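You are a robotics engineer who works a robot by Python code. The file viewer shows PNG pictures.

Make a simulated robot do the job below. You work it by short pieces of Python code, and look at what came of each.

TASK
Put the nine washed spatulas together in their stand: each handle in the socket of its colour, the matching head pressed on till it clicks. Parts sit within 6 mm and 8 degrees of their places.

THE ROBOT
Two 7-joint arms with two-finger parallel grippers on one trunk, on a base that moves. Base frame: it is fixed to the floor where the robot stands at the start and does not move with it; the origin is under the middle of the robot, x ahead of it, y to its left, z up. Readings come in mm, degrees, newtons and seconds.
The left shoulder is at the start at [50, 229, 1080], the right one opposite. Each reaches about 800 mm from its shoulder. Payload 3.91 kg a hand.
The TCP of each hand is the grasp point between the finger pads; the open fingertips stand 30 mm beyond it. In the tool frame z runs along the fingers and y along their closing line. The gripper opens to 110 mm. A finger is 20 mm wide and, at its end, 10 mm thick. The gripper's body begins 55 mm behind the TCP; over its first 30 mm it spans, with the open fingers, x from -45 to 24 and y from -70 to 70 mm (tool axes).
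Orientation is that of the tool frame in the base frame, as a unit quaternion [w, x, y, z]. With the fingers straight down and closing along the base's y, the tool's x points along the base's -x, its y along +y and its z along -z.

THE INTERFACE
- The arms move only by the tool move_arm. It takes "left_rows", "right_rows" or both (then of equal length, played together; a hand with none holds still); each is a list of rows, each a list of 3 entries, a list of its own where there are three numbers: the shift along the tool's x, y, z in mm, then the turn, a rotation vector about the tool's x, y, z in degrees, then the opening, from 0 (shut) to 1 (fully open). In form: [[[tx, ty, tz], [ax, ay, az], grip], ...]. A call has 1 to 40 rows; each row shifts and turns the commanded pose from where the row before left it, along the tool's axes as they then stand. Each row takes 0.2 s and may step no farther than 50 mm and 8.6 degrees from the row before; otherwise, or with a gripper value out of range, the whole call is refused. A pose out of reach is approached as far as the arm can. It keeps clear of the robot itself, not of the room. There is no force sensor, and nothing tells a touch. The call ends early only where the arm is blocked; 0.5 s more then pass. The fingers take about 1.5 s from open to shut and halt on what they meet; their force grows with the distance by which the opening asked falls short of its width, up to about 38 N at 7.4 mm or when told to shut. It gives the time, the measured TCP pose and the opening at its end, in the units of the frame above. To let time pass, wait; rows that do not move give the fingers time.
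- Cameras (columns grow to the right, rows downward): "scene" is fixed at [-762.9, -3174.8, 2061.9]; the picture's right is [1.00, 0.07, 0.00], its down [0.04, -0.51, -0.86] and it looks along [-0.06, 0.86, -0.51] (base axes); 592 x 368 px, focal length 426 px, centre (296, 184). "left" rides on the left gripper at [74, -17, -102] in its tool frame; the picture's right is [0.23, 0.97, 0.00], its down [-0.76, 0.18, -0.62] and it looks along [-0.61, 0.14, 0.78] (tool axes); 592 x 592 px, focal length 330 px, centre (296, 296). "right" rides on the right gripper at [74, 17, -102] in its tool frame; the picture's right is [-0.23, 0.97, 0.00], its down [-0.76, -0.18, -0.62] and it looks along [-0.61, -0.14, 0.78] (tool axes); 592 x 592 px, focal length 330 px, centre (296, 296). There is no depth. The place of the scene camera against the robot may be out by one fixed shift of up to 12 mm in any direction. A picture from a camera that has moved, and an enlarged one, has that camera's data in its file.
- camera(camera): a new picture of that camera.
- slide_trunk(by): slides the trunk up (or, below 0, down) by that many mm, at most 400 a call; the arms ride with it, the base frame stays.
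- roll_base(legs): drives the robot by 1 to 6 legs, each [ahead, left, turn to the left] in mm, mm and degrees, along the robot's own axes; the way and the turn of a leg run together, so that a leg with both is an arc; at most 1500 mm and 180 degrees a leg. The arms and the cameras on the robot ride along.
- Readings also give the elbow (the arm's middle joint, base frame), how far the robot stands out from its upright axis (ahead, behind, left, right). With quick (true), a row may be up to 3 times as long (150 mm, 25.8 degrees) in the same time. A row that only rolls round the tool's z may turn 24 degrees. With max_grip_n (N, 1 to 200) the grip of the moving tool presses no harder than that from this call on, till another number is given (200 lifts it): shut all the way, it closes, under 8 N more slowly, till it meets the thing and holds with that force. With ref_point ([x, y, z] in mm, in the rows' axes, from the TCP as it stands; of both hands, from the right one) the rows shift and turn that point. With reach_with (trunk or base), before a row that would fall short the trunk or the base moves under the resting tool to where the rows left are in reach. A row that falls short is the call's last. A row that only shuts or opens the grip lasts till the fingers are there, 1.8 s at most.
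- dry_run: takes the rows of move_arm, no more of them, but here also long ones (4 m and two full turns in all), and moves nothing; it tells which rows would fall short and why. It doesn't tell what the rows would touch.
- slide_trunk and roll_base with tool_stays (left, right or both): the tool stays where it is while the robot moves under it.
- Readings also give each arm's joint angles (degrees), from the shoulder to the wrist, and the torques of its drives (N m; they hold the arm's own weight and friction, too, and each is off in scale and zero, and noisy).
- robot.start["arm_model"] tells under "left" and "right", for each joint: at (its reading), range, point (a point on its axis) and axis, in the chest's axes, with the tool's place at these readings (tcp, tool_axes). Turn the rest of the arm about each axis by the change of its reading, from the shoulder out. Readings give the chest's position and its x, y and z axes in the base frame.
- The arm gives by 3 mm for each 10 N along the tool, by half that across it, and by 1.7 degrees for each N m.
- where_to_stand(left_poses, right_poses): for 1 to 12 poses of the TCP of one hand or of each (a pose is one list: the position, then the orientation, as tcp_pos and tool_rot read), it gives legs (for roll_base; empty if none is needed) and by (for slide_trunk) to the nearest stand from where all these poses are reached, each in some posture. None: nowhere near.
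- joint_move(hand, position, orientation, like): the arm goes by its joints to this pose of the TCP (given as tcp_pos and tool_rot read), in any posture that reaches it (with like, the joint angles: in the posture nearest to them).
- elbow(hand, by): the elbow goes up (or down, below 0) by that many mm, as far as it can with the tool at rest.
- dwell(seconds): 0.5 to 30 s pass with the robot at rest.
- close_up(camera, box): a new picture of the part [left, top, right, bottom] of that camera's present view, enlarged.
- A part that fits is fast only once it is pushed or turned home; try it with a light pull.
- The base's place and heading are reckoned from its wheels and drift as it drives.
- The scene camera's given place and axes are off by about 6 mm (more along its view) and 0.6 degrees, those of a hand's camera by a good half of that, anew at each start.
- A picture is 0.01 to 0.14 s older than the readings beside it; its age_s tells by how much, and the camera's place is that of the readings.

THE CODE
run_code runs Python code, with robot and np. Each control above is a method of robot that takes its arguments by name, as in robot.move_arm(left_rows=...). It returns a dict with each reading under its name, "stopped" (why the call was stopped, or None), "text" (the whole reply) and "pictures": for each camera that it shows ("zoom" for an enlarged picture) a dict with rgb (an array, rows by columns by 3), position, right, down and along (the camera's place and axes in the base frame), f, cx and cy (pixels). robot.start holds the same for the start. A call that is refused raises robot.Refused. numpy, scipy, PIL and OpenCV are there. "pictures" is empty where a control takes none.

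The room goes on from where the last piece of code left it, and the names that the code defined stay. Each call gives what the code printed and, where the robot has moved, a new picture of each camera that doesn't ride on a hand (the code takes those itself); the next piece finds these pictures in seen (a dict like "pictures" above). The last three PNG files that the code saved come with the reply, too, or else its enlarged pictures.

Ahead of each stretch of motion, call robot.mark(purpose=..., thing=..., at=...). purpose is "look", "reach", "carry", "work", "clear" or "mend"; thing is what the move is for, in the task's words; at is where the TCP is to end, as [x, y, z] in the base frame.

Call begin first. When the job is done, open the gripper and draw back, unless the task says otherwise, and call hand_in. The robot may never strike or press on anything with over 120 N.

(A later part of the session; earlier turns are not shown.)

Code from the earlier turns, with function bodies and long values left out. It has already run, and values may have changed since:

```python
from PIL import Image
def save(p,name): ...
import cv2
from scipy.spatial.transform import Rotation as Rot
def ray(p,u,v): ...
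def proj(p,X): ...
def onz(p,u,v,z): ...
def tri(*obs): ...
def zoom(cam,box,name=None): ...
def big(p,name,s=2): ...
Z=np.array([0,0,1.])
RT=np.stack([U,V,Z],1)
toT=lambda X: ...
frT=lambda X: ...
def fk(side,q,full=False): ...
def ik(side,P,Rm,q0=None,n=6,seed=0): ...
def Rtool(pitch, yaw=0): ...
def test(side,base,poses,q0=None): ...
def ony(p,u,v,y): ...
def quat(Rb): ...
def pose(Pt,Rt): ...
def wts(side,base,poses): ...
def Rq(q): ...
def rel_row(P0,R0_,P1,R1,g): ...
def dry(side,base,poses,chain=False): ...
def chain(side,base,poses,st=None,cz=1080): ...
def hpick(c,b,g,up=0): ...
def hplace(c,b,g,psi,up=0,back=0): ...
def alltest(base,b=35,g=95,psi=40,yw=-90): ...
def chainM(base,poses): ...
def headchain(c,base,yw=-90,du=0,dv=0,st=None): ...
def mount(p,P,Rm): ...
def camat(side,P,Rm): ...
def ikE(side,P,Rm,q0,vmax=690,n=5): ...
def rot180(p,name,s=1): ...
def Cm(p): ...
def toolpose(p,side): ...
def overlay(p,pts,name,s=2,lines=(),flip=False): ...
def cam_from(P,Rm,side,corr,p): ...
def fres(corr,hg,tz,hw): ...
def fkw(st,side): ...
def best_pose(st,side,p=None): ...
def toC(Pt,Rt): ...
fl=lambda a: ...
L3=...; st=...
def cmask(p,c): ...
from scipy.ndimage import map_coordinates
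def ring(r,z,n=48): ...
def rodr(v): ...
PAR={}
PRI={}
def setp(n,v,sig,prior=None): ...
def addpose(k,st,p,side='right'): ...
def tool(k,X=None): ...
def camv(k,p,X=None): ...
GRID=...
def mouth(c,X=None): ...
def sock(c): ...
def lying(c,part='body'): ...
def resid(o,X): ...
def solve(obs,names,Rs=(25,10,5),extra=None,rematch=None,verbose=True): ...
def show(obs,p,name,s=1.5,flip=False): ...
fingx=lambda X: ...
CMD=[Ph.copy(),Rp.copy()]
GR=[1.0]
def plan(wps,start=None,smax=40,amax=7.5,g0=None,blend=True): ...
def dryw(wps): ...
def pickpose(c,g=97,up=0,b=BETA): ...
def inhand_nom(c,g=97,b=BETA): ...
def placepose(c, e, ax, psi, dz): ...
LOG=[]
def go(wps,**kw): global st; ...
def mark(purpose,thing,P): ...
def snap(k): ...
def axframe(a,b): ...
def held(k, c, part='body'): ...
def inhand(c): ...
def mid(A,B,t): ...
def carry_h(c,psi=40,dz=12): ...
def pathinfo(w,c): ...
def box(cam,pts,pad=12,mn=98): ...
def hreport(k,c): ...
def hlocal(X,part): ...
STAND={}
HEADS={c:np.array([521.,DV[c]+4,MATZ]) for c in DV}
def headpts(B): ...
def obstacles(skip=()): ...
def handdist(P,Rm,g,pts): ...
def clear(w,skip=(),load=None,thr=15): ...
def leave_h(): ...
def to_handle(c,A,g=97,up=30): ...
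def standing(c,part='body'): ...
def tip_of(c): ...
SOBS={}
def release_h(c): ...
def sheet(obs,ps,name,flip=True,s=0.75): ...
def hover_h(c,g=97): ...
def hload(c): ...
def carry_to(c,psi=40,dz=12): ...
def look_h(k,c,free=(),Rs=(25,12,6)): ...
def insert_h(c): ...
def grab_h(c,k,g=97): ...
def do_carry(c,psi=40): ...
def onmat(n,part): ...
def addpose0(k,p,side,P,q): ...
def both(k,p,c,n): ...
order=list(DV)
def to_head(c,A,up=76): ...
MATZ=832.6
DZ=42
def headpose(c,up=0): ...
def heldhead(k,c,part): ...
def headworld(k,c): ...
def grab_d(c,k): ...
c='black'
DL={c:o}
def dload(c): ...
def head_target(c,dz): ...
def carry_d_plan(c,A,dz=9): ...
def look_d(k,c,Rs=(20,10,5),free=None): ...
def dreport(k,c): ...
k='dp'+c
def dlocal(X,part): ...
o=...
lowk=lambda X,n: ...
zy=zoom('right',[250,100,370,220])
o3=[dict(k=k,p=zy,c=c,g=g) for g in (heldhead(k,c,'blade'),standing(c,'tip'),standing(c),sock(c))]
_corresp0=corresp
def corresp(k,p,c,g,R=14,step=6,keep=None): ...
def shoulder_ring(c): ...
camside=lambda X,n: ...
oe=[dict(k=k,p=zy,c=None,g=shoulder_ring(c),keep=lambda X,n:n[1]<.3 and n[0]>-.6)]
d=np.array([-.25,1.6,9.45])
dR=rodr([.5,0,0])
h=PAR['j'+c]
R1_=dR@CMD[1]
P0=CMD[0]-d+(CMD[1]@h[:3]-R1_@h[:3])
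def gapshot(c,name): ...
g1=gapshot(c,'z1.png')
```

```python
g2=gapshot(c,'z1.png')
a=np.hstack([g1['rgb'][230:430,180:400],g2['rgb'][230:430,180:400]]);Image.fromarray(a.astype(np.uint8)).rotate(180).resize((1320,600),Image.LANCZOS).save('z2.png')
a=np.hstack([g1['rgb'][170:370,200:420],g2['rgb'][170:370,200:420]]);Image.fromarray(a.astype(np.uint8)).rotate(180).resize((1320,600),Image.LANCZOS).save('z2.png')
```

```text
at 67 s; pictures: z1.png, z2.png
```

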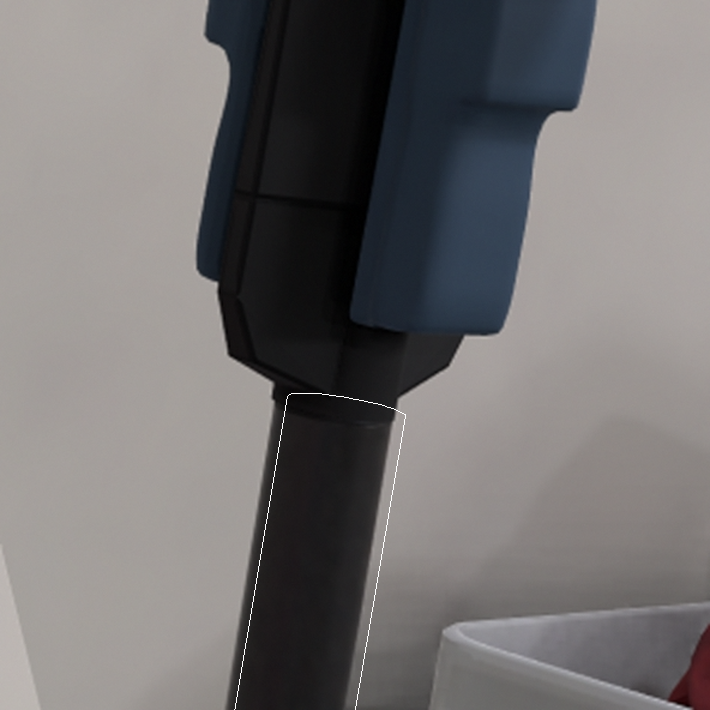

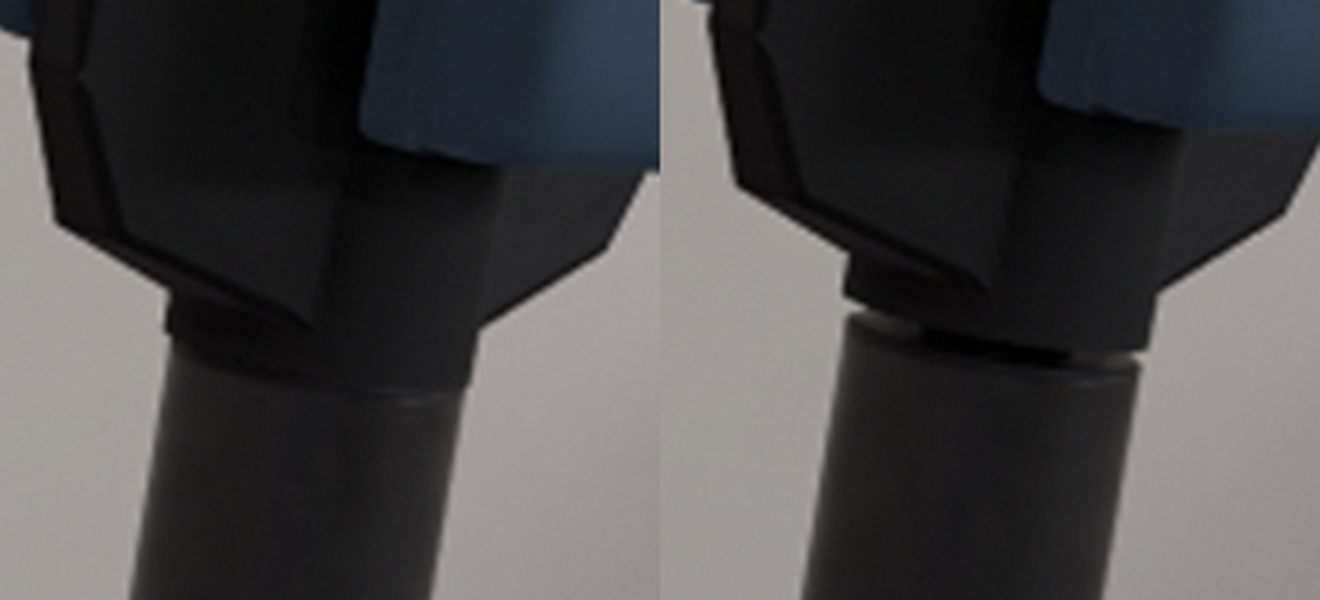

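```python
def go(wps,tol=6,**kw):
    global st
    rows,Pi,Ri=plan(wps);assert len(rows)<=40,len(rows)
    r=robot.move_arm(right_rows=rows,**kw);st=r
    CMD[0],CMD[1]=Pi[-1].copy(),Ri[-1].copy();GR[0]=rows[-1][2]
    P=toT(r['right_tcp_pos']);Rm=RT.T@Rq(r['right_tool_rot'])
    dP=P-CMD[0];dR=Rot.from_matrix(Rm@CMD[1].T).as_rotvec(degrees=True);LOG.append((r['time'],CMD[0].copy(),CMD[1].copy(),dP,dR,r['right_joint angles'],r['right_joint torques']))
    print('t',r['time'],'rows',len(rows),'stop',r['stopped'],'tcp',P,'err',dP,dR,'w',r['right_gripper_width'],'q',np.round(r['right_joint angles']),'tq',r['right_joint torques'][:4])
    if r['stopped'] or np.linalg.norm(dP)>tol: print(r['text']);raise RuntimeError('move fell short')
    return r
go([(P0-[0,0,24-4.5],CMD[1],0,4.2)],tol=8)
g3=gapshot(c,'z1.png')
a=np.hstack([g2['rgb'][170:370,200:420],g3['rgb'][170:370,200:420]]);Image.fromarray(a.astype(np.uint8)).rotate(180).resize((1320,600),Image.LANCZOS).save('z2.png')
```

```text
t 67.6 rows 3 stop None tcp [ 817.41  227.22 1065.6 ] err [0.73 0.85 1.43] [-0.06  0.04  0.  ] w 14.3 q [  95.   33. -103.   75.   97.  -81.  -33.] tq [20.59, -0.41, 7.53, -0.63]
at 68 s; pictures: scene, z1.png, z2.png
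```

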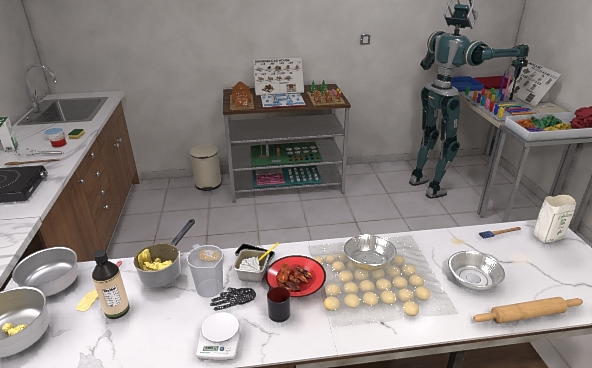

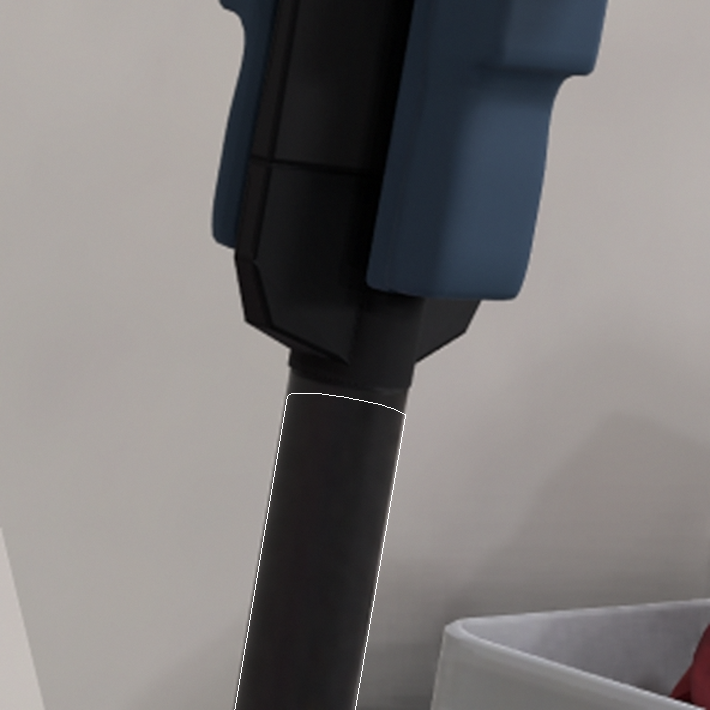

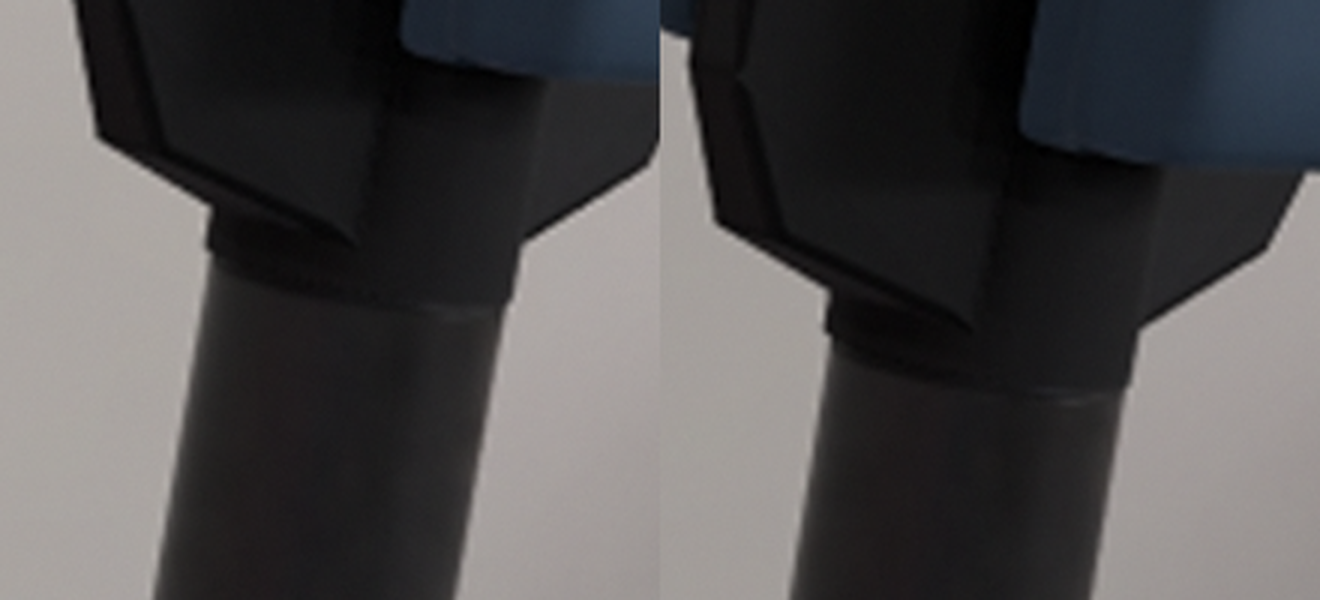

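```python
def seated(c,part):
    def g(X):
        s=X['s'+c];A=rodr([-s[4],s[3],0]);t=X['t'+c]
        return mouth(c,X)+[s[0],s[1],s[2]-50]+([0,0,X['hgeo'][1]+t[0]]+dlocal(X,part)@rodr([0,0,t[1]]).T)@A.T
    return g
TOBS={}
def release_d(c,Pseat):
    Rm=CMD[1].copy();E=Pseat+[0,0,78]
    mark('clear',c+' head',E)
    go([(Pseat,Rm,0,3),(Pseat,Rm,0.3),(Pseat+[0,0,15],Rm,0.3,15),(E,Rm,0.3,22)]);STAND[c]='head'
    k='dr'+c;p=snap(k);setp('t'+c,[0,.5],[1.5,5])
    zr_=zoom('right',box(camv(k,p),seated(c,'blade')(PAR),20));zl_=zoom('left',box(camv('L',L3),np.vstack([seated(c,'blade')(PAR),tip_of(c)-[0,0,50]]),8))
    o=[dict(k=kk,p=pp,c=c,g=seated(c,a)) for a in ('boss','blade') for kk,pp in ((k,zr_),('L',zl_))]+[dict(k='L',p=zl_,c=c,g=standing(c))]
    PRI['s'+c][0][:]=0;PRI['s'+c][1][:]=[.3,.3,1,.4,.4]
    solve(o,['p'+k,'t'+c,'s'+c],Rs=(20,10,5));TOBS[c]=o;sheet(o,(zr_,zl_),'z1.png',s=1)
release_d(c,P0-[0,0,24+1.2])
def to_head2(c,A,up=73,tilt=0):
    B=headpose(c,up);B=(B[0],rodr([0,tilt,0])@B[1]);B=(B[0]+(30*Z*-1-30*B[1][:,2]),B[1]);d=B[0]-A[0]
    return [(A[0]+[.25*d[0],.25*d[1],2],mid(A,B,.2)[1],0.3),(np.array([*(A[0]+.6*d)[:2],B[0][2]+.55*-d[2]]),mid(A,B,.6)[1],0.3),(np.array([*(A[0]+.88*d)[:2],B[0][2]+12]),mid(A,B,.95)[1],0.3),(B[0],B[1],0.3,20)]
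for tilt in (0,6):
    w=to_head2('pink',CMD,tilt=tilt);clear(w+[(*headpose('pink',20),.27),(*headpose('pink'),.25),(*headpose('pink',35),.25)]);print([np.round(a[0]) for a in w],w[-1][1][:,2])
```

```text
t 69.6 rows 7 stop None tcp [ 817.19  227.17 1135.7 ] err [ 0.52  0.8  -0.77] [ 0.17 -0.06  0.  ] w 33.3 q [ 101.   33. -100.   75.  101.  -88.  -33.] tq [19.85, -0.63, 7.73, -1.23]
pdrblack [-0.02 -0.06 -0.07 -0.   -0.01  0.  ] +- [0.29 0.36 0.4  0.07 0.06 0.07]
tblack [0.38 0.42] +- [0.84 0.21]
sblack [ 0.12  0.08  0.27  0.09 -0.07] +- [0.24 0.27 0.82 0.08 0.11]
[('drblack', 'black', 36, 0.8), ('L', 'black', 6, 0.6), ('drblack', 'black', 145, 0.4), ('L', 'black', 108, 0.5), ('L', 'black', 60, 0.4)]
rows 18 close: {'head pink': (6.2, 'f', 16), 'top black': (7.6, 'f', 0)}
every row is in reach
[array([ 743.,  189., 1138.]), array([ 641.,  138., 1051.]), array([559.,  96., 960.]), array([523.,  79., 948.])] [ 0.  0. -1.]
rows 18 close: {'head pink': (6.2, 'f', 16), 'top black': (7.6, 'f', 0)}
every row is in reach
[array([ 744.,  189., 1138.]), array([ 643.,  138., 1051.]), array([561.,  96., 959.]), array([526.,  79., 947.])] [-0.1   0.   -0.99]
at 70 s; pictures: scene, z1.png
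```

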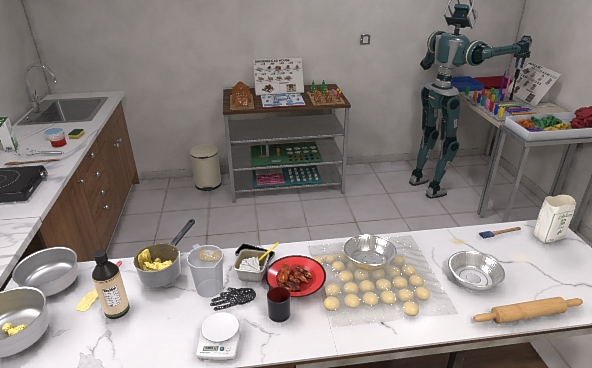

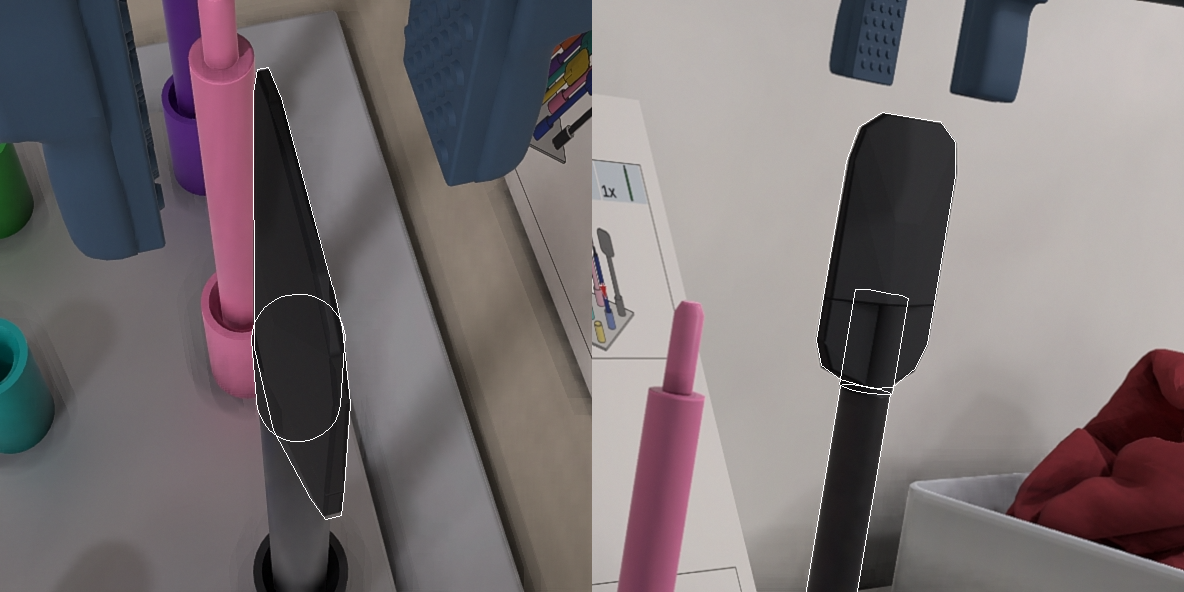

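```python
def hover_d(c,w):
    res=clear(w);assert min(v[0] for v in res.values())>3.5
    mark('reach',c+' head',headpose(c)[0]);go(w)
    k='dh'+c;p=snap(k);z=zoom('right',[150,30,450,330])
    i=order.index(c);nb=[a for a in order[max(0,i-1):i+2] if a in HEADS]
    o=sum([both(k,z,a,'d'+a) for a in nb],[])
    solve(o,['p'+k]+['d'+a for a in nb],Rs=(14,7,5));show(o,z,'z2.png',1)
    print('tool-cmd',tool(k)[0]-CMD[0],'tool-head',tool(k)[0]-headpose(c)[0])
c='pink';hover_d(c,to_head2(c,CMD))
```

```text
rows 14 close: {'head pink': (9.0, 'f', 12), 'top black': (7.6, 'f', 0)}
every row is in reach
t 72.9 rows 14 stop None tcp [524.25  78.01 947.  ] err [ 0.9  -0.55 -0.6 ] [ 0.23 -0.11 -0.05] w 33.3 q [  84.   74. -123.  143.   56.  -69.    2.] tq [7.06, 1.32, 4.88, 3.46]
pdhpink [-0.15  0.2  -0.02  0.02  0.    0.  ] +- [0.4  0.4  0.4  0.07 0.06 0.07]
dred [524.57  11.85   0.53] +- [0.42 0.45 0.36]
dpink [523.89  77.74   0.52] +- [0.41 0.5  0.35]
dteal [523.28 143.86   0.32] +- [0.43 0.6  0.82]
[('dhpink', 'red', 21, 0.6), ('dhpink', 'red', 76, 0.2), ('dhpink', 'pink', 22, 0.8), ('dhpink', 'pink', 90, 0.4), ('dhpink', 'teal', 23, 0.4), ('dhpink', 'teal', 55, 0.8)]
tool-cmd [ 0.39 -0.44 -0.74] tool-head [-0.16  0.39 72.26]
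at 73 s; pictures: scene, z2.png
```

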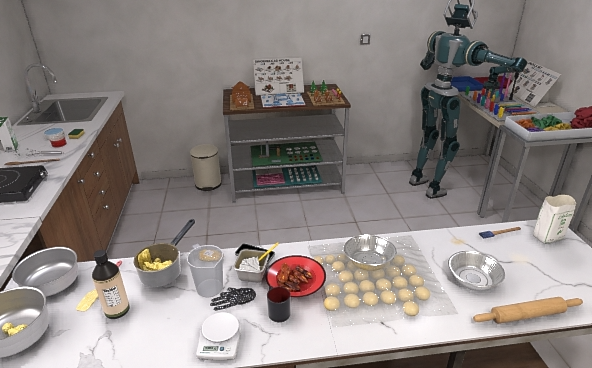

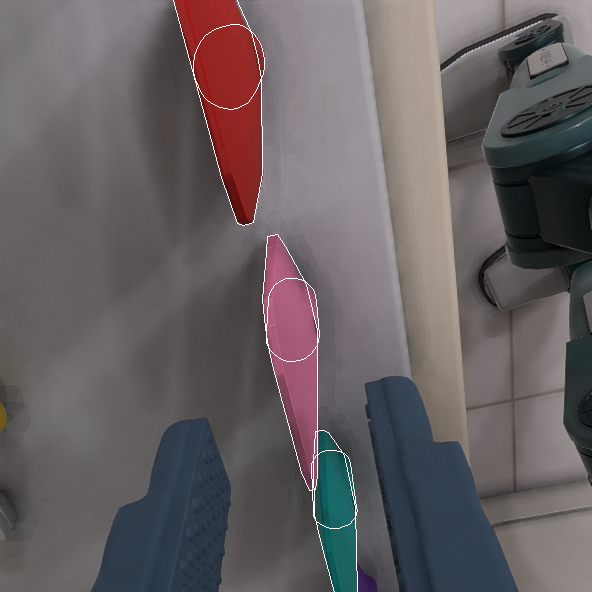

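```python
def grab_d(c,k):
    B=tool(k)[0]-CMD[0]+[0,.6,0];P,Rm=headpose(c)
    go([(P-B+[0,0,20],Rm,0.27,20),(P-B,Rm,0.25,10),(P-B,Rm,0.0)])
    w=st['right_gripper_width'];assert 11<w<17,w
    HEADS.pop(c);e=Rm.T@(P-toT(st['right_tcp_pos']))*.7
    setp('j'+c,[e[0],0,DZ+e[2],0,0,0],[1,.4,1,.7,.8,1.5])
def carry_d_plan(c,dz=9):
    P,Rm=CMD[0].copy(),CMD[1].copy();A=(P+[0,0,33],Rm);B=head_target(c,dz);d=B[0]-A[0]
    w=[(P+[0,0,14],Rm,0,7),(A[0],Rm,0,19),(A[0]+[38,d[1]*.03,38],mid(A,B,.1)[1],0,30),
       (np.array([A[0][0]+max(.36*d[0],62),A[0][1]+.55*d[1],B[0][2]-45]),mid(A,B,.5)[1],0),
       (np.array([B[0][0]-max(.25*d[0],52),B[0][1]-.08*d[1],B[0][2]+14]),mid(A,B,.9)[1],0),
       (B[0]+[-14,-.01*d[1],11],B[1],0,30),(B[0],B[1],0,12)]
    return w
def look_d(k,c):
    p=snap(k);cr=camv(k,p);cl=camv('L',L3)
    zh_=zoom('right',box(cr,np.vstack([heldhead(k,c,'blade')(PAR),standing(c,'tip')(PAR)]),15))
    zy_=zoom('right',[240,100,380,240])
    zl_=zoom('left',box(cl,np.vstack([heldhead(k,c,'blade')(PAR),tip_of(c)-[0,0,45]]),8))
    o=[dict(k=kk,p=pp,c=c,g=heldhead(k,c,a)) for a in ('boss','blade') for kk,pp in ((k,zh_),('L',zl_))]
    o+=[dict(k='L',p=zl_,c=c,g=standing(c,a)) for a in ('body','tip')]
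    o+=[dict(k=k,p=zy_,c=c,g=standing(c),keep=lambda X,n:X[2]>935),dict(k=k,p=zy_,c=c,g=sock(c))]
    vis=[a for a in GRID if a!=c and a not in STAND and 5<proj(cr,mouth(a))[0]<585 and 5<proj(cr,mouth(a))[1]<300]
    if vis:
        zw_=zoom('right',box(cr,np.vstack([sock(a)(PAR) for a in vis]),5));o+=[dict(k=k,p=zw_,c=a,g=sock(a)) for a in vis]
    solve(o,['p'+k,'j'+c],Rs=(20,10),verbose=False)
    solve(o+SOBS[c],['p'+k,'j'+c,'s'+c,'prel'+c],Rs=(7,5),rematch=o)
    sheet(o,(zh_,zy_),'z1.png',False,1);show(o,zl_,'z2.png',1.3,True);return o
DPO={}
def do_carry_d(c):
    w=carry_d_plan(c);res=clear(w,load=dload(c));assert min(v[0] for v in res.values())>2
    mark('carry',c+' head',w[-1][0]-[0,0,33]);go(w)
    DPO[c]=look_d('dp'+c,c);dreport('dp'+c,c)
grab_d(c,'dh'+c);do_carry_d(c)
```

```text
t 74.8 rows 6 stop None tcp [523.47  78.19 874.8 ] err [-0.03  0.6  -0.54] [-0.32  0.03 -0.06] w 14.2 q [  73.   66. -126.  133.   45.  -61.    7.] tq [8.1, 1.69, 4.46, 4.29]
rows 19 close: {'stand pink': (7.7, 'load', 18), 'head teal': (13.1, 'load', 2), 'head red': (10.5, 'load', 2)}
every row is in reach
t 79.0 rows 19 stop None tcp [ 817.57  309.11 1092.9 ] err [0.53 2.06 0.12] [-0.32  0.03 -0.08] w 14.2 q [ 94.  19. -97.  63.  96. -87. -30.] tq [21.52, 0.49, 7.07, 0.21]
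pdppink [-0.41 -0.13 -0.24  0.01  0.04  0.01] +- [0.17 0.2  0.21 0.05 0.05 0.04]
jpink [ 1.67 -0.81 42.31  0.2  -0.57  2.41] +- [0.27 0.11 0.23 0.14 0.38 0.43]
spink [ 0.52  0.1   0.37  0.01 -0.  ] +- [0.2  0.23 0.18 0.08 0.1 ]
prelpink [ 0.06 -0.24 -0.23 -0.02  0.   -0.01] +- [0.33 0.26 0.32 0.06 0.06 0.07]
[('dppink', 'pink', 36, 3.4), ('L', 'pink', 14, 0.1), ('dppink', 'pink', 116, 1.8), ('L', 'pink', 75, 1.0), ('L', 'pink', 44, 0.7), ('L', 'pink', 32, 0.7), ('dppink', 'pink', 67, 0.4), ('dppink', 'pink', 71, 0.5), ('dppink', 'green', 50, 0.1), ('dppink', 'teal', 46, 0.1), ('dppink', 'red', 79, 0.1), ('dppink', 'orange', 98, 0.3)]
base-tip [ 0.92 -0.09  8.58] head rot [ 0.3  -0.13 -1.89] tool-cmd [-0.15  1.42  0.05]
at 79 s; pictures: scene, z1.png, z2.png
```

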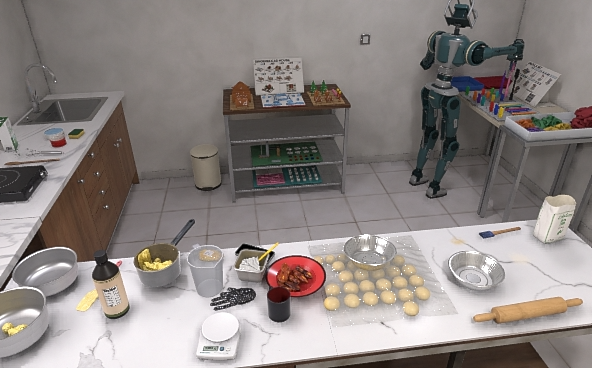

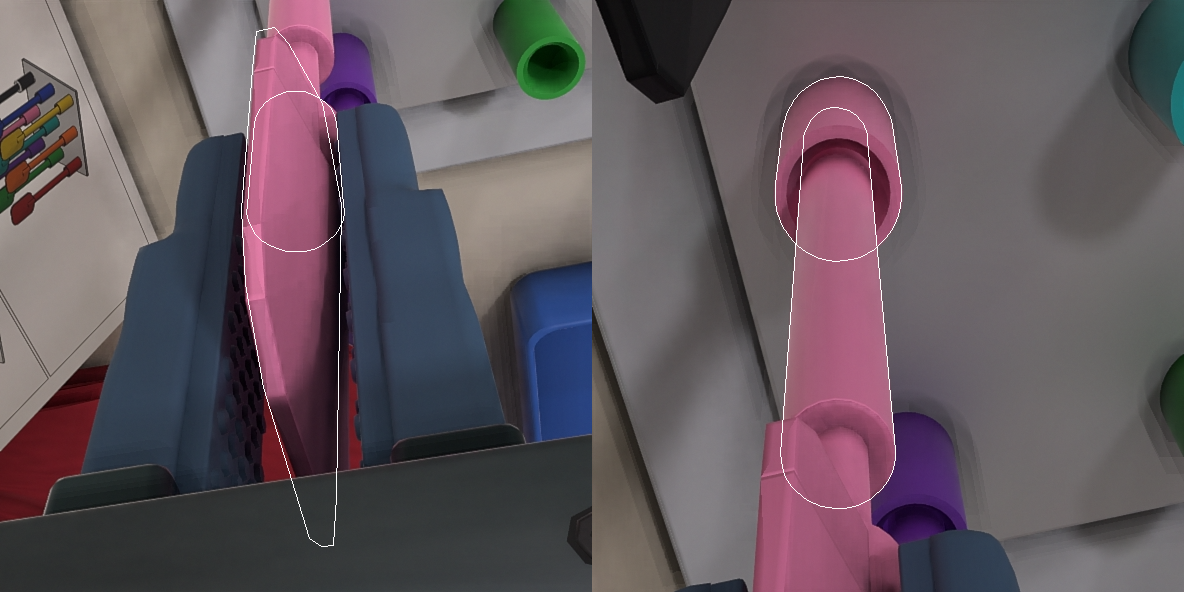

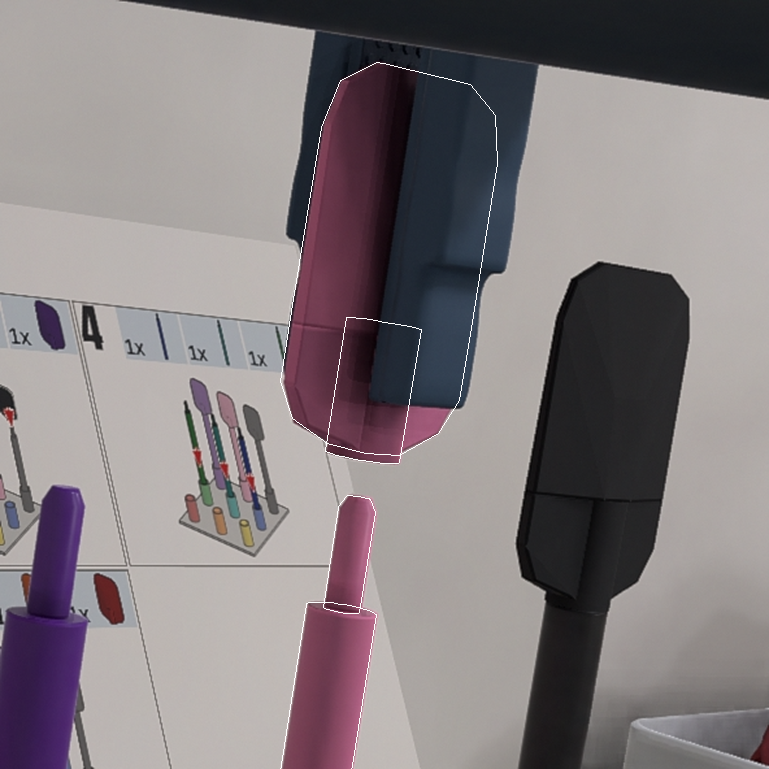

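```python
def refit_d(c,o):
    k='dp'+c;zh_=o[0]['p'];zl_=o[1]['p']
    o=[x for x in o if not(x['p'] is zh_)]
    o.append(dict(k=k,p=zh_,c=c,g=heldhead(k,c,'blade'),keep=lambda X,n:n[0]<-.6))
    o.append(dict(k=k,p=zh_,c=None,g=heldhead(k,c,'blade'),keep=lambda X,n:n[1]<-.85))
    j0=PRI['j'+c][0];setp('j'+c,[j0[0],-.15,j0[2],.15,0,0],[1,.15,.8,.15,.6,1.5])
    solve(o[:-1],['p'+k,'j'+c],Rs=(14,7),verbose=False)
    solve(o+SOBS[c],['p'+k,'j'+c,'s'+c,'prel'+c],Rs=(7,5),rematch=o)
    show(o,zh_,'z1.png',1.3);show(o,zl_,'z2.png',1.3,True);return o
o=refit_d(c,DPO[c]);dreport('dp'+c,c)
```

```text
pdppink [-0.49 -0.25 -0.29  0.04  0.02 -0.  ] +- [0.17 0.18 0.21 0.04 0.04 0.04]
jpink [ 0.51 -0.08 42.1   0.07 -0.03  0.07] +- [0.18 0.11 0.22 0.09 0.34 0.3 ]
spink [ 0.49  0.11  0.34  0.01 -0.  ] +- [0.2  0.23 0.19 0.08 0.1 ]
prelpink [ 0.05 -0.23 -0.22 -0.02 -0.   -0.01] +- [0.33 0.26 0.32 0.06 0.06 0.07]
[('L', 'pink', 14, 0.1), ('L', 'pink', 75, 0.8), ('L', 'pink', 44, 0.7), ('L', 'pink', 32, 0.6), ('dppink', 'pink', 68, 0.4), ('dppink', 'pink', 71, 0.6), ('dppink', 'green', 50, 0.1), ('dppink', 'teal', 46, 0.2), ('dppink', 'red', 79, 0.1), ('dppink', 'orange', 98, 0.2), ('dppink', 'pink', 73, 0.5), ('dppink', None, 3, 0.6)]
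base-tip [0.14 0.95 8.77] head rot [-0.21 -0.01  0.43] tool-cmd [-0.23  1.3  -0.  ]
at 79 s; pictures: z1.png, z2.png
```

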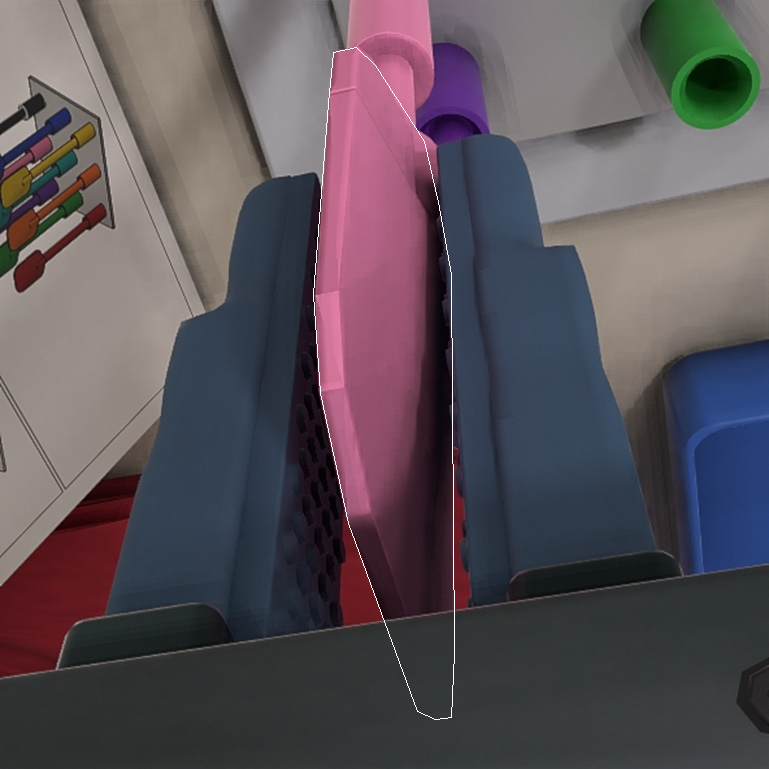

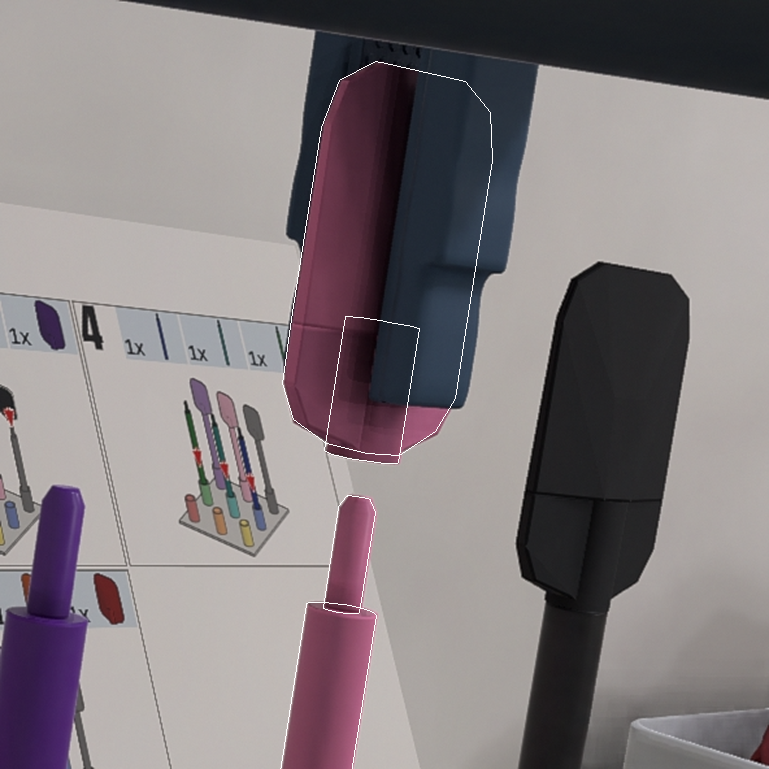

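```python
P0S={};GAP={}
def press_d(c,depth=33):
    k='dp'+c;B,Rh=headworld(k,c);d=B-tip_of(c);assert np.linalg.norm(d[:2])<4 and 5<d[2]<14
    dR=rodr([0,0,PAR['stand'][3]])@Rh.T;assert Rot.from_matrix(dR).magnitude()<.08
    Rt=tool(k)[1];h=PAR['j'+c];R1_=dR@CMD[1];P0=CMD[0]-d+(Rt@h[:3]-dR@Rt@h[:3]);P0S[c]=P0
    mark('work',c+' head',P0-[0,0,24])
    go([(P0+[0,0,3],R1_,0,7),(P0-[0,0,6],R1_,0,3),(P0-[0,0,21],R1_,0,5),(P0-[.8,.4,depth],R1_,0,3.1)],tol=13)
    GAP[c]=[gapshot(c,'z1.png')];print('torque before',LOG[-2][-1][:4])
def pull_d(c):
    go([(P0S[c]-[0,0,24-4.5],CMD[1],0,4.6)],tol=8)
    GAP[c].append(gapshot(c,'z1.png'))
    a=np.hstack([g['rgb'][150:400,180:430] for g in GAP[c][::-1][:2]]);Image.fromarray(a.astype(np.uint8)).rotate(180).resize((1200,600),Image.LANCZOS).save('z2.png')
press_d(c)
```

```text
t 81.4 rows 11 stop None tcp [ 817.38  306.9  1061.7 ] err [ 1.28  1.36 10.68] [ 0.33 -0.31 -0.19] w 14.2 q [  92.   19. -100.   63.   96.  -83.  -31.] tq [10.25, -0.06, 2.98, -0.22]
torque before [21.52, 0.49, 7.07, 0.21]
at 81 s; pictures: scene, z1.png
```

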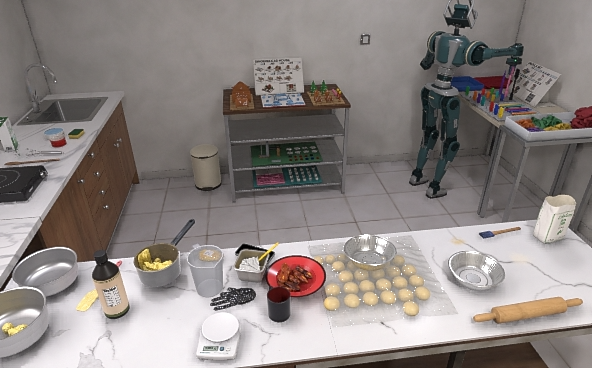

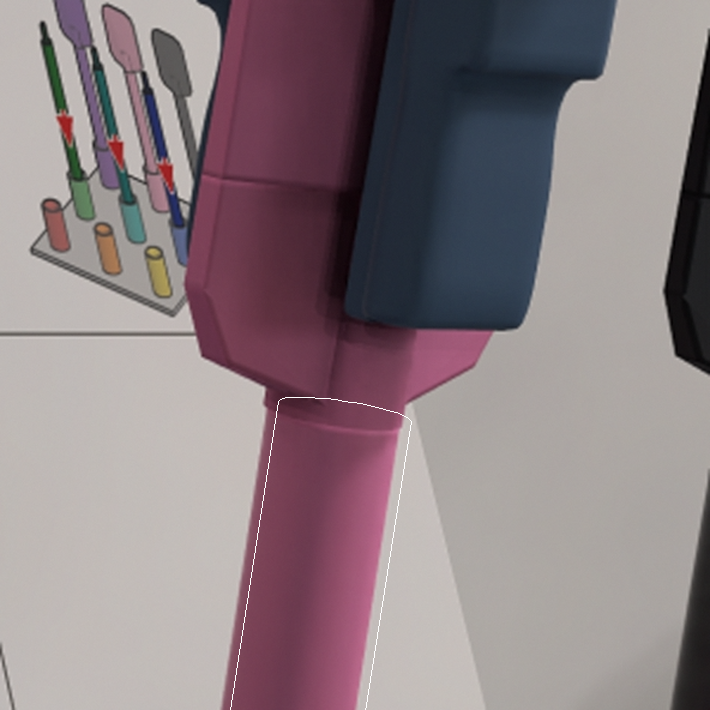

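```python
pull_d(c)
```

```text
t 82.5 rows 3 stop None tcp [ 818.45  307.07 1063.1 ] err [ 1.54  1.13 -1.42] [ 0.13  0.12 -0.19] w 14.2 q [ 93.  19. -99.  63.  96. -83. -31.] tq [21.41, -0.17, 7.09, -0.62]
at 82 s; pictures: scene, z1.png, z2.png
```

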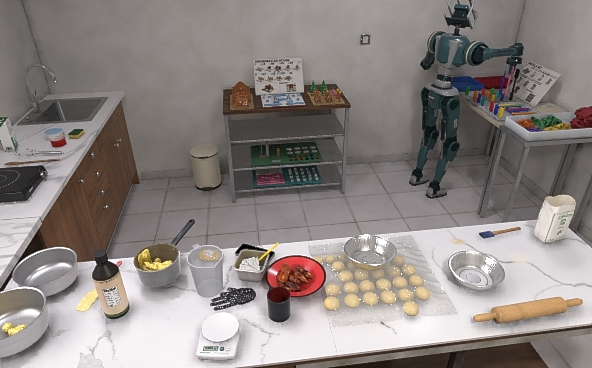

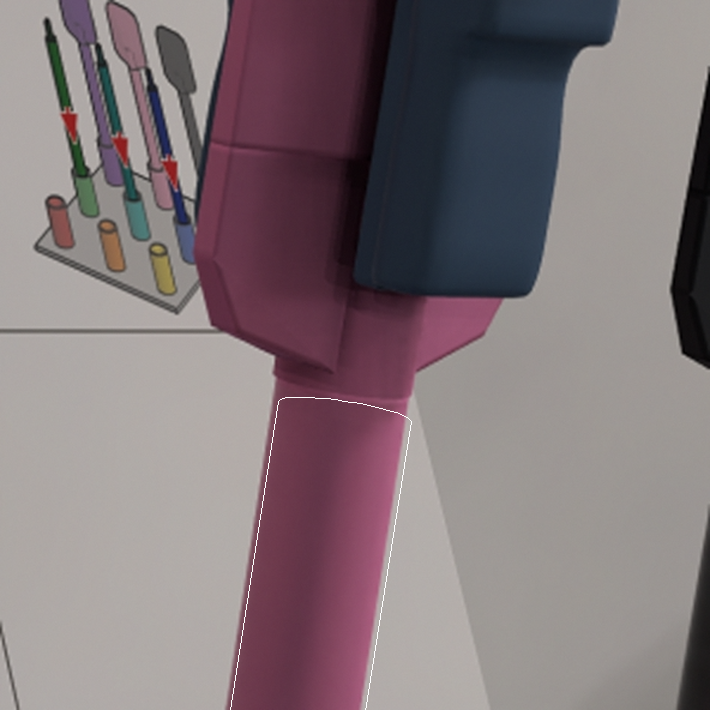

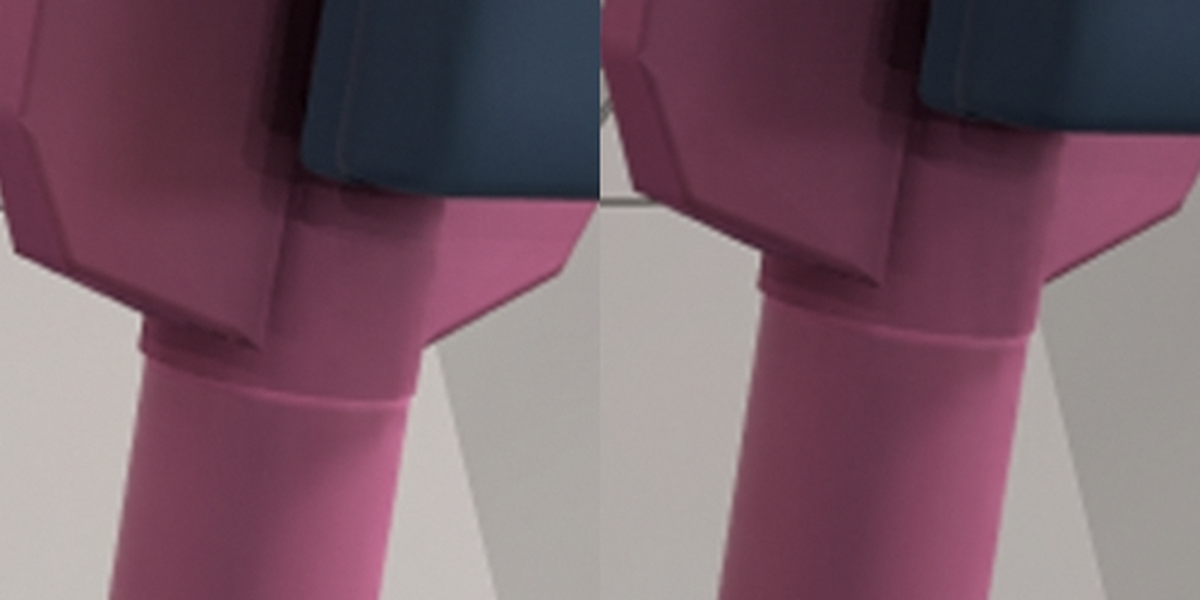

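```python
release_d(c,P0S[c]-[0.4,0.3,24+.8])
for a in ('purple','blue','yellow'):
    i=order.index(a);setp('d'+a,PAR['dpink']+(PAR['dorange']-PAR['dpink'])*(i-3)/3*np.array([1,1,0]),[1,1,1.]);HEADS[a]=np.array([*PAR['d'+a][:2],MATZ])
c='purple';hover_d(c,to_head2(c,CMD,up=76))
```

```text
t 84.4 rows 7 stop None tcp [ 815.92  305.38 1138.3 ] err [-0.58 -0.26  1.08] [ 0.19 -0.13 -0.02] w 33.6 q [ 99.  19. -96.  63.  99. -90. -31.] tq [20.92, 0.07, 6.86, -0.96]
pdrpink [ 0.23  0.32  0.13  0.01  0.   -0.  ] +- [0.31 0.35 0.4  0.07 0.06 0.07]
tpink [0.29 0.5 ] +- [0.84 0.21]
spink [ 0.09  0.04  0.19 -0.22 -0.12] +- [0.24 0.26 0.83 0.08 0.1 ]
[('drpink', 'pink', 36, 1.1), ('L', 'pink', 6, 0.6), ('drpink', 'pink', 131, 0.3), ('L', 'pink', 125, 0.4), ('L', 'pink', 64, 0.3)]
rows 12 close: {'head purple': (11.8, 'f', 11), 'top pink': (8.7, 'f', 0)}
every row is in reach
t 87.2 rows 12 stop None tcp [523.37 208.57 951.7 ] err [ 1.01 -1.32  1.1 ] [ 0.39 -0.12  0.1 ] w 33.6 q [  82.   40. -115.  134.   64.  -73.   25.] tq [12.53, 0.91, 5.86, 3.02]
pdhpurple [0.02 0.33 0.17 0.02 0.   0.  ] +- [0.39 0.4  0.41 0.07 0.06 0.07]
dteal [522.76 143.07   0.46] +- [0.41 0.44 0.41]
dpurple [522.15 209.03   0.4 ] +- [0.41 0.48 0.38]
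dorange [521.48 275.03   0.29] +- [0.43 0.61 1.06]
[('dhpurple', 'teal', 22, 1.5), ('dhpurple', 'teal', 76, 0.5), ('dhpurple', 'purple', 27, 0.5), ('dhpurple', 'purple', 89, 0.2), ('dhpurple', 'orange', 23, 0.1), ('dhpurple', 'orange', 58, 0.7)]
tool-cmd [ 1.18 -0.63  0.9 ] tool-head [ 1.39  0.23 76.9 ]
at 87 s; pictures: scene, z1.png, z2.png
```

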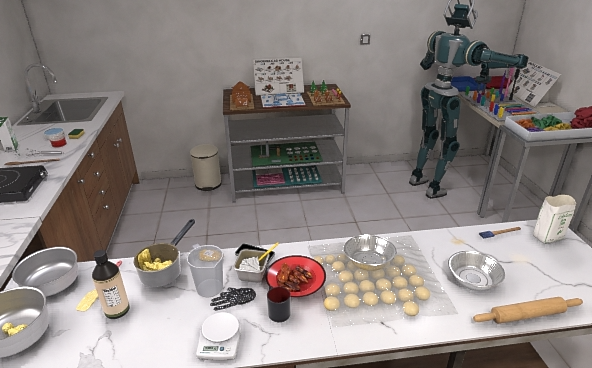

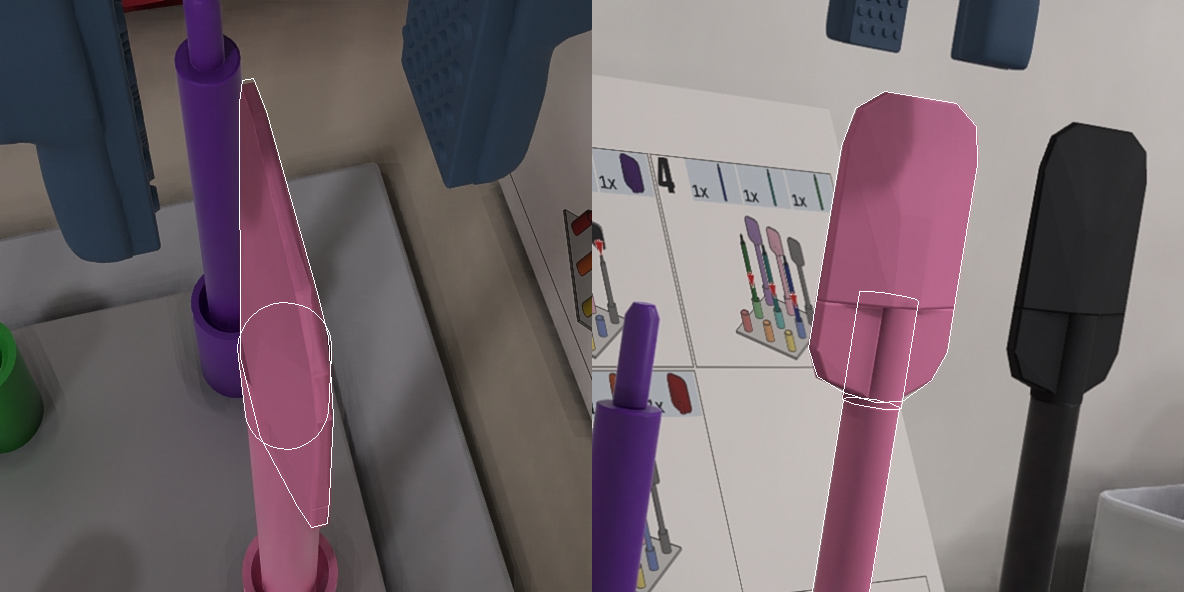

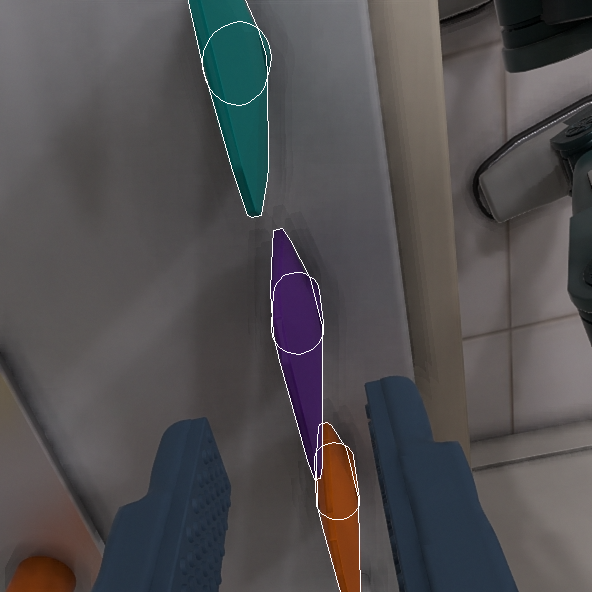

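```python
def look_d(k,c):
    p=snap(k);cr=camv(k,p);cl=camv('L',L3)
    zh_=zoom('right',box(cr,np.vstack([heldhead(k,c,'blade')(PAR),standing(c,'tip')(PAR)]),15))
    zy_=zoom('right',[240,100,380,240])
    zl_=zoom('left',box(cl,np.vstack([heldhead(k,c,'blade')(PAR),tip_of(c)-[0,0,45]]),8))
    o=[dict(k='L',p=zl_,c=c,g=heldhead(k,c,a)) for a in ('boss','blade')]+[dict(k='L',p=zl_,c=c,g=standing(c,a)) for a in ('body','tip')]
    o+=[dict(k=k,p=zy_,c=c,g=standing(c),keep=lambda X,n:935<X[2]<1005),dict(k=k,p=zy_,c=c,g=sock(c))]
    vis=[a for a in GRID if a!=c and a not in STAND and 5<proj(cr,mouth(a))[0]<585 and 5<proj(cr,mouth(a))[1]<300]
    if vis:
        zw_=zoom('right',box(cr,np.vstack([sock(a)(PAR) for a in vis]),5));o+=[dict(k=k,p=zw_,c=a,g=sock(a)) for a in vis]
    o.append(dict(k=k,p=zh_,c=c,g=heldhead(k,c,'blade'),keep=lambda X,n:n[0]<-.6))
    o.append(dict(k=k,p=zh_,c=None,g=heldhead(k,c,'blade'),keep=lambda X,n:n[1]<-.85))
    j0=PRI['j'+c][0];setp('j'+c,[j0[0],-.12,j0[2],.1,0,0],[1,.15,.8,.15,.6,1.5])
    solve(o[:-1],['p'+k,'j'+c],Rs=(20,10),verbose=False)
    solve(o+SOBS[c],['p'+k,'j'+c,'s'+c,'prel'+c],Rs=(7,5),rematch=o)
    sheet(o,(zh_,zy_),'z1.png',False,1);show(o,zl_,'z2.png',1.3,True);return o
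grab_d(c,'dh'+c);do_carry_d(c)
```

```text
t 89.1 rows 6 stop None tcp [521.18 209.77 874.2 ] err [0.2  0.72 0.5 ] [ 0.23 -0.11  0.22] w 14.4 q [  72.   37. -119.  125.   53.  -68.   25.] tq [11.01, 0.92, 4.58, 5.15]
rows 18 close: {'stand purple': (7.7, 'load', 17), 'head teal': (10.2, 'load', 2), 'head orange': (13.4, 'load', 3)}
every row is in reach
t 93.1 rows 18 stop None tcp [ 815.23  388.99 1093.5 ] err [-0.07  1.46  1.03] [ 0.18  0.14 -0.08] w 14.3 q [ 93.   2. -96.  44.  97. -88. -33.] tq [21.84, 0.89, 5.77, 0.12]
pdppurple [-0.55  0.26 -0.39  0.01 -0.08  0.02] +- [0.18 0.19 0.23 0.05 0.05 0.04]
jpurple [ 0.66 -0.14 41.17  0.16  0.03 -2.77] +- [0.16 0.12 0.24 0.1  0.3  0.35]
spurple [-0.22  0.5   0.16  0.28 -0.27] +- [0.26 0.22 0.17 0.11 0.1 ]
prelpurple [ 0.49 -0.47  0.31  0.06  0.02 -0.02] +- [0.32 0.25 0.3  0.06 0.07 0.07]
[('L', 'purple', 16, 0.1), ('L', 'purple', 75, 0.4), ('L', 'purple', 43, 0.7), ('L', 'purple', 32, 0.7), ('dppurple', 'purple', 7, 0.8), ('dppurple', 'purple', 41, 0.2), ('dppurple', 'green', 44, 0.2), ('dppurple', 'red', 90, 0.2), ('dppurple', 'purple', 69, 0.6), ('dppurple', None, 3, 0.0)]
base-tip [-1.14  2.01  9.88] head rot [ 0.1  -0.12  3.31] tool-cmd [-0.35  1.16  0.31]
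at 93 s; pictures: scene, z1.png, z2.png
```

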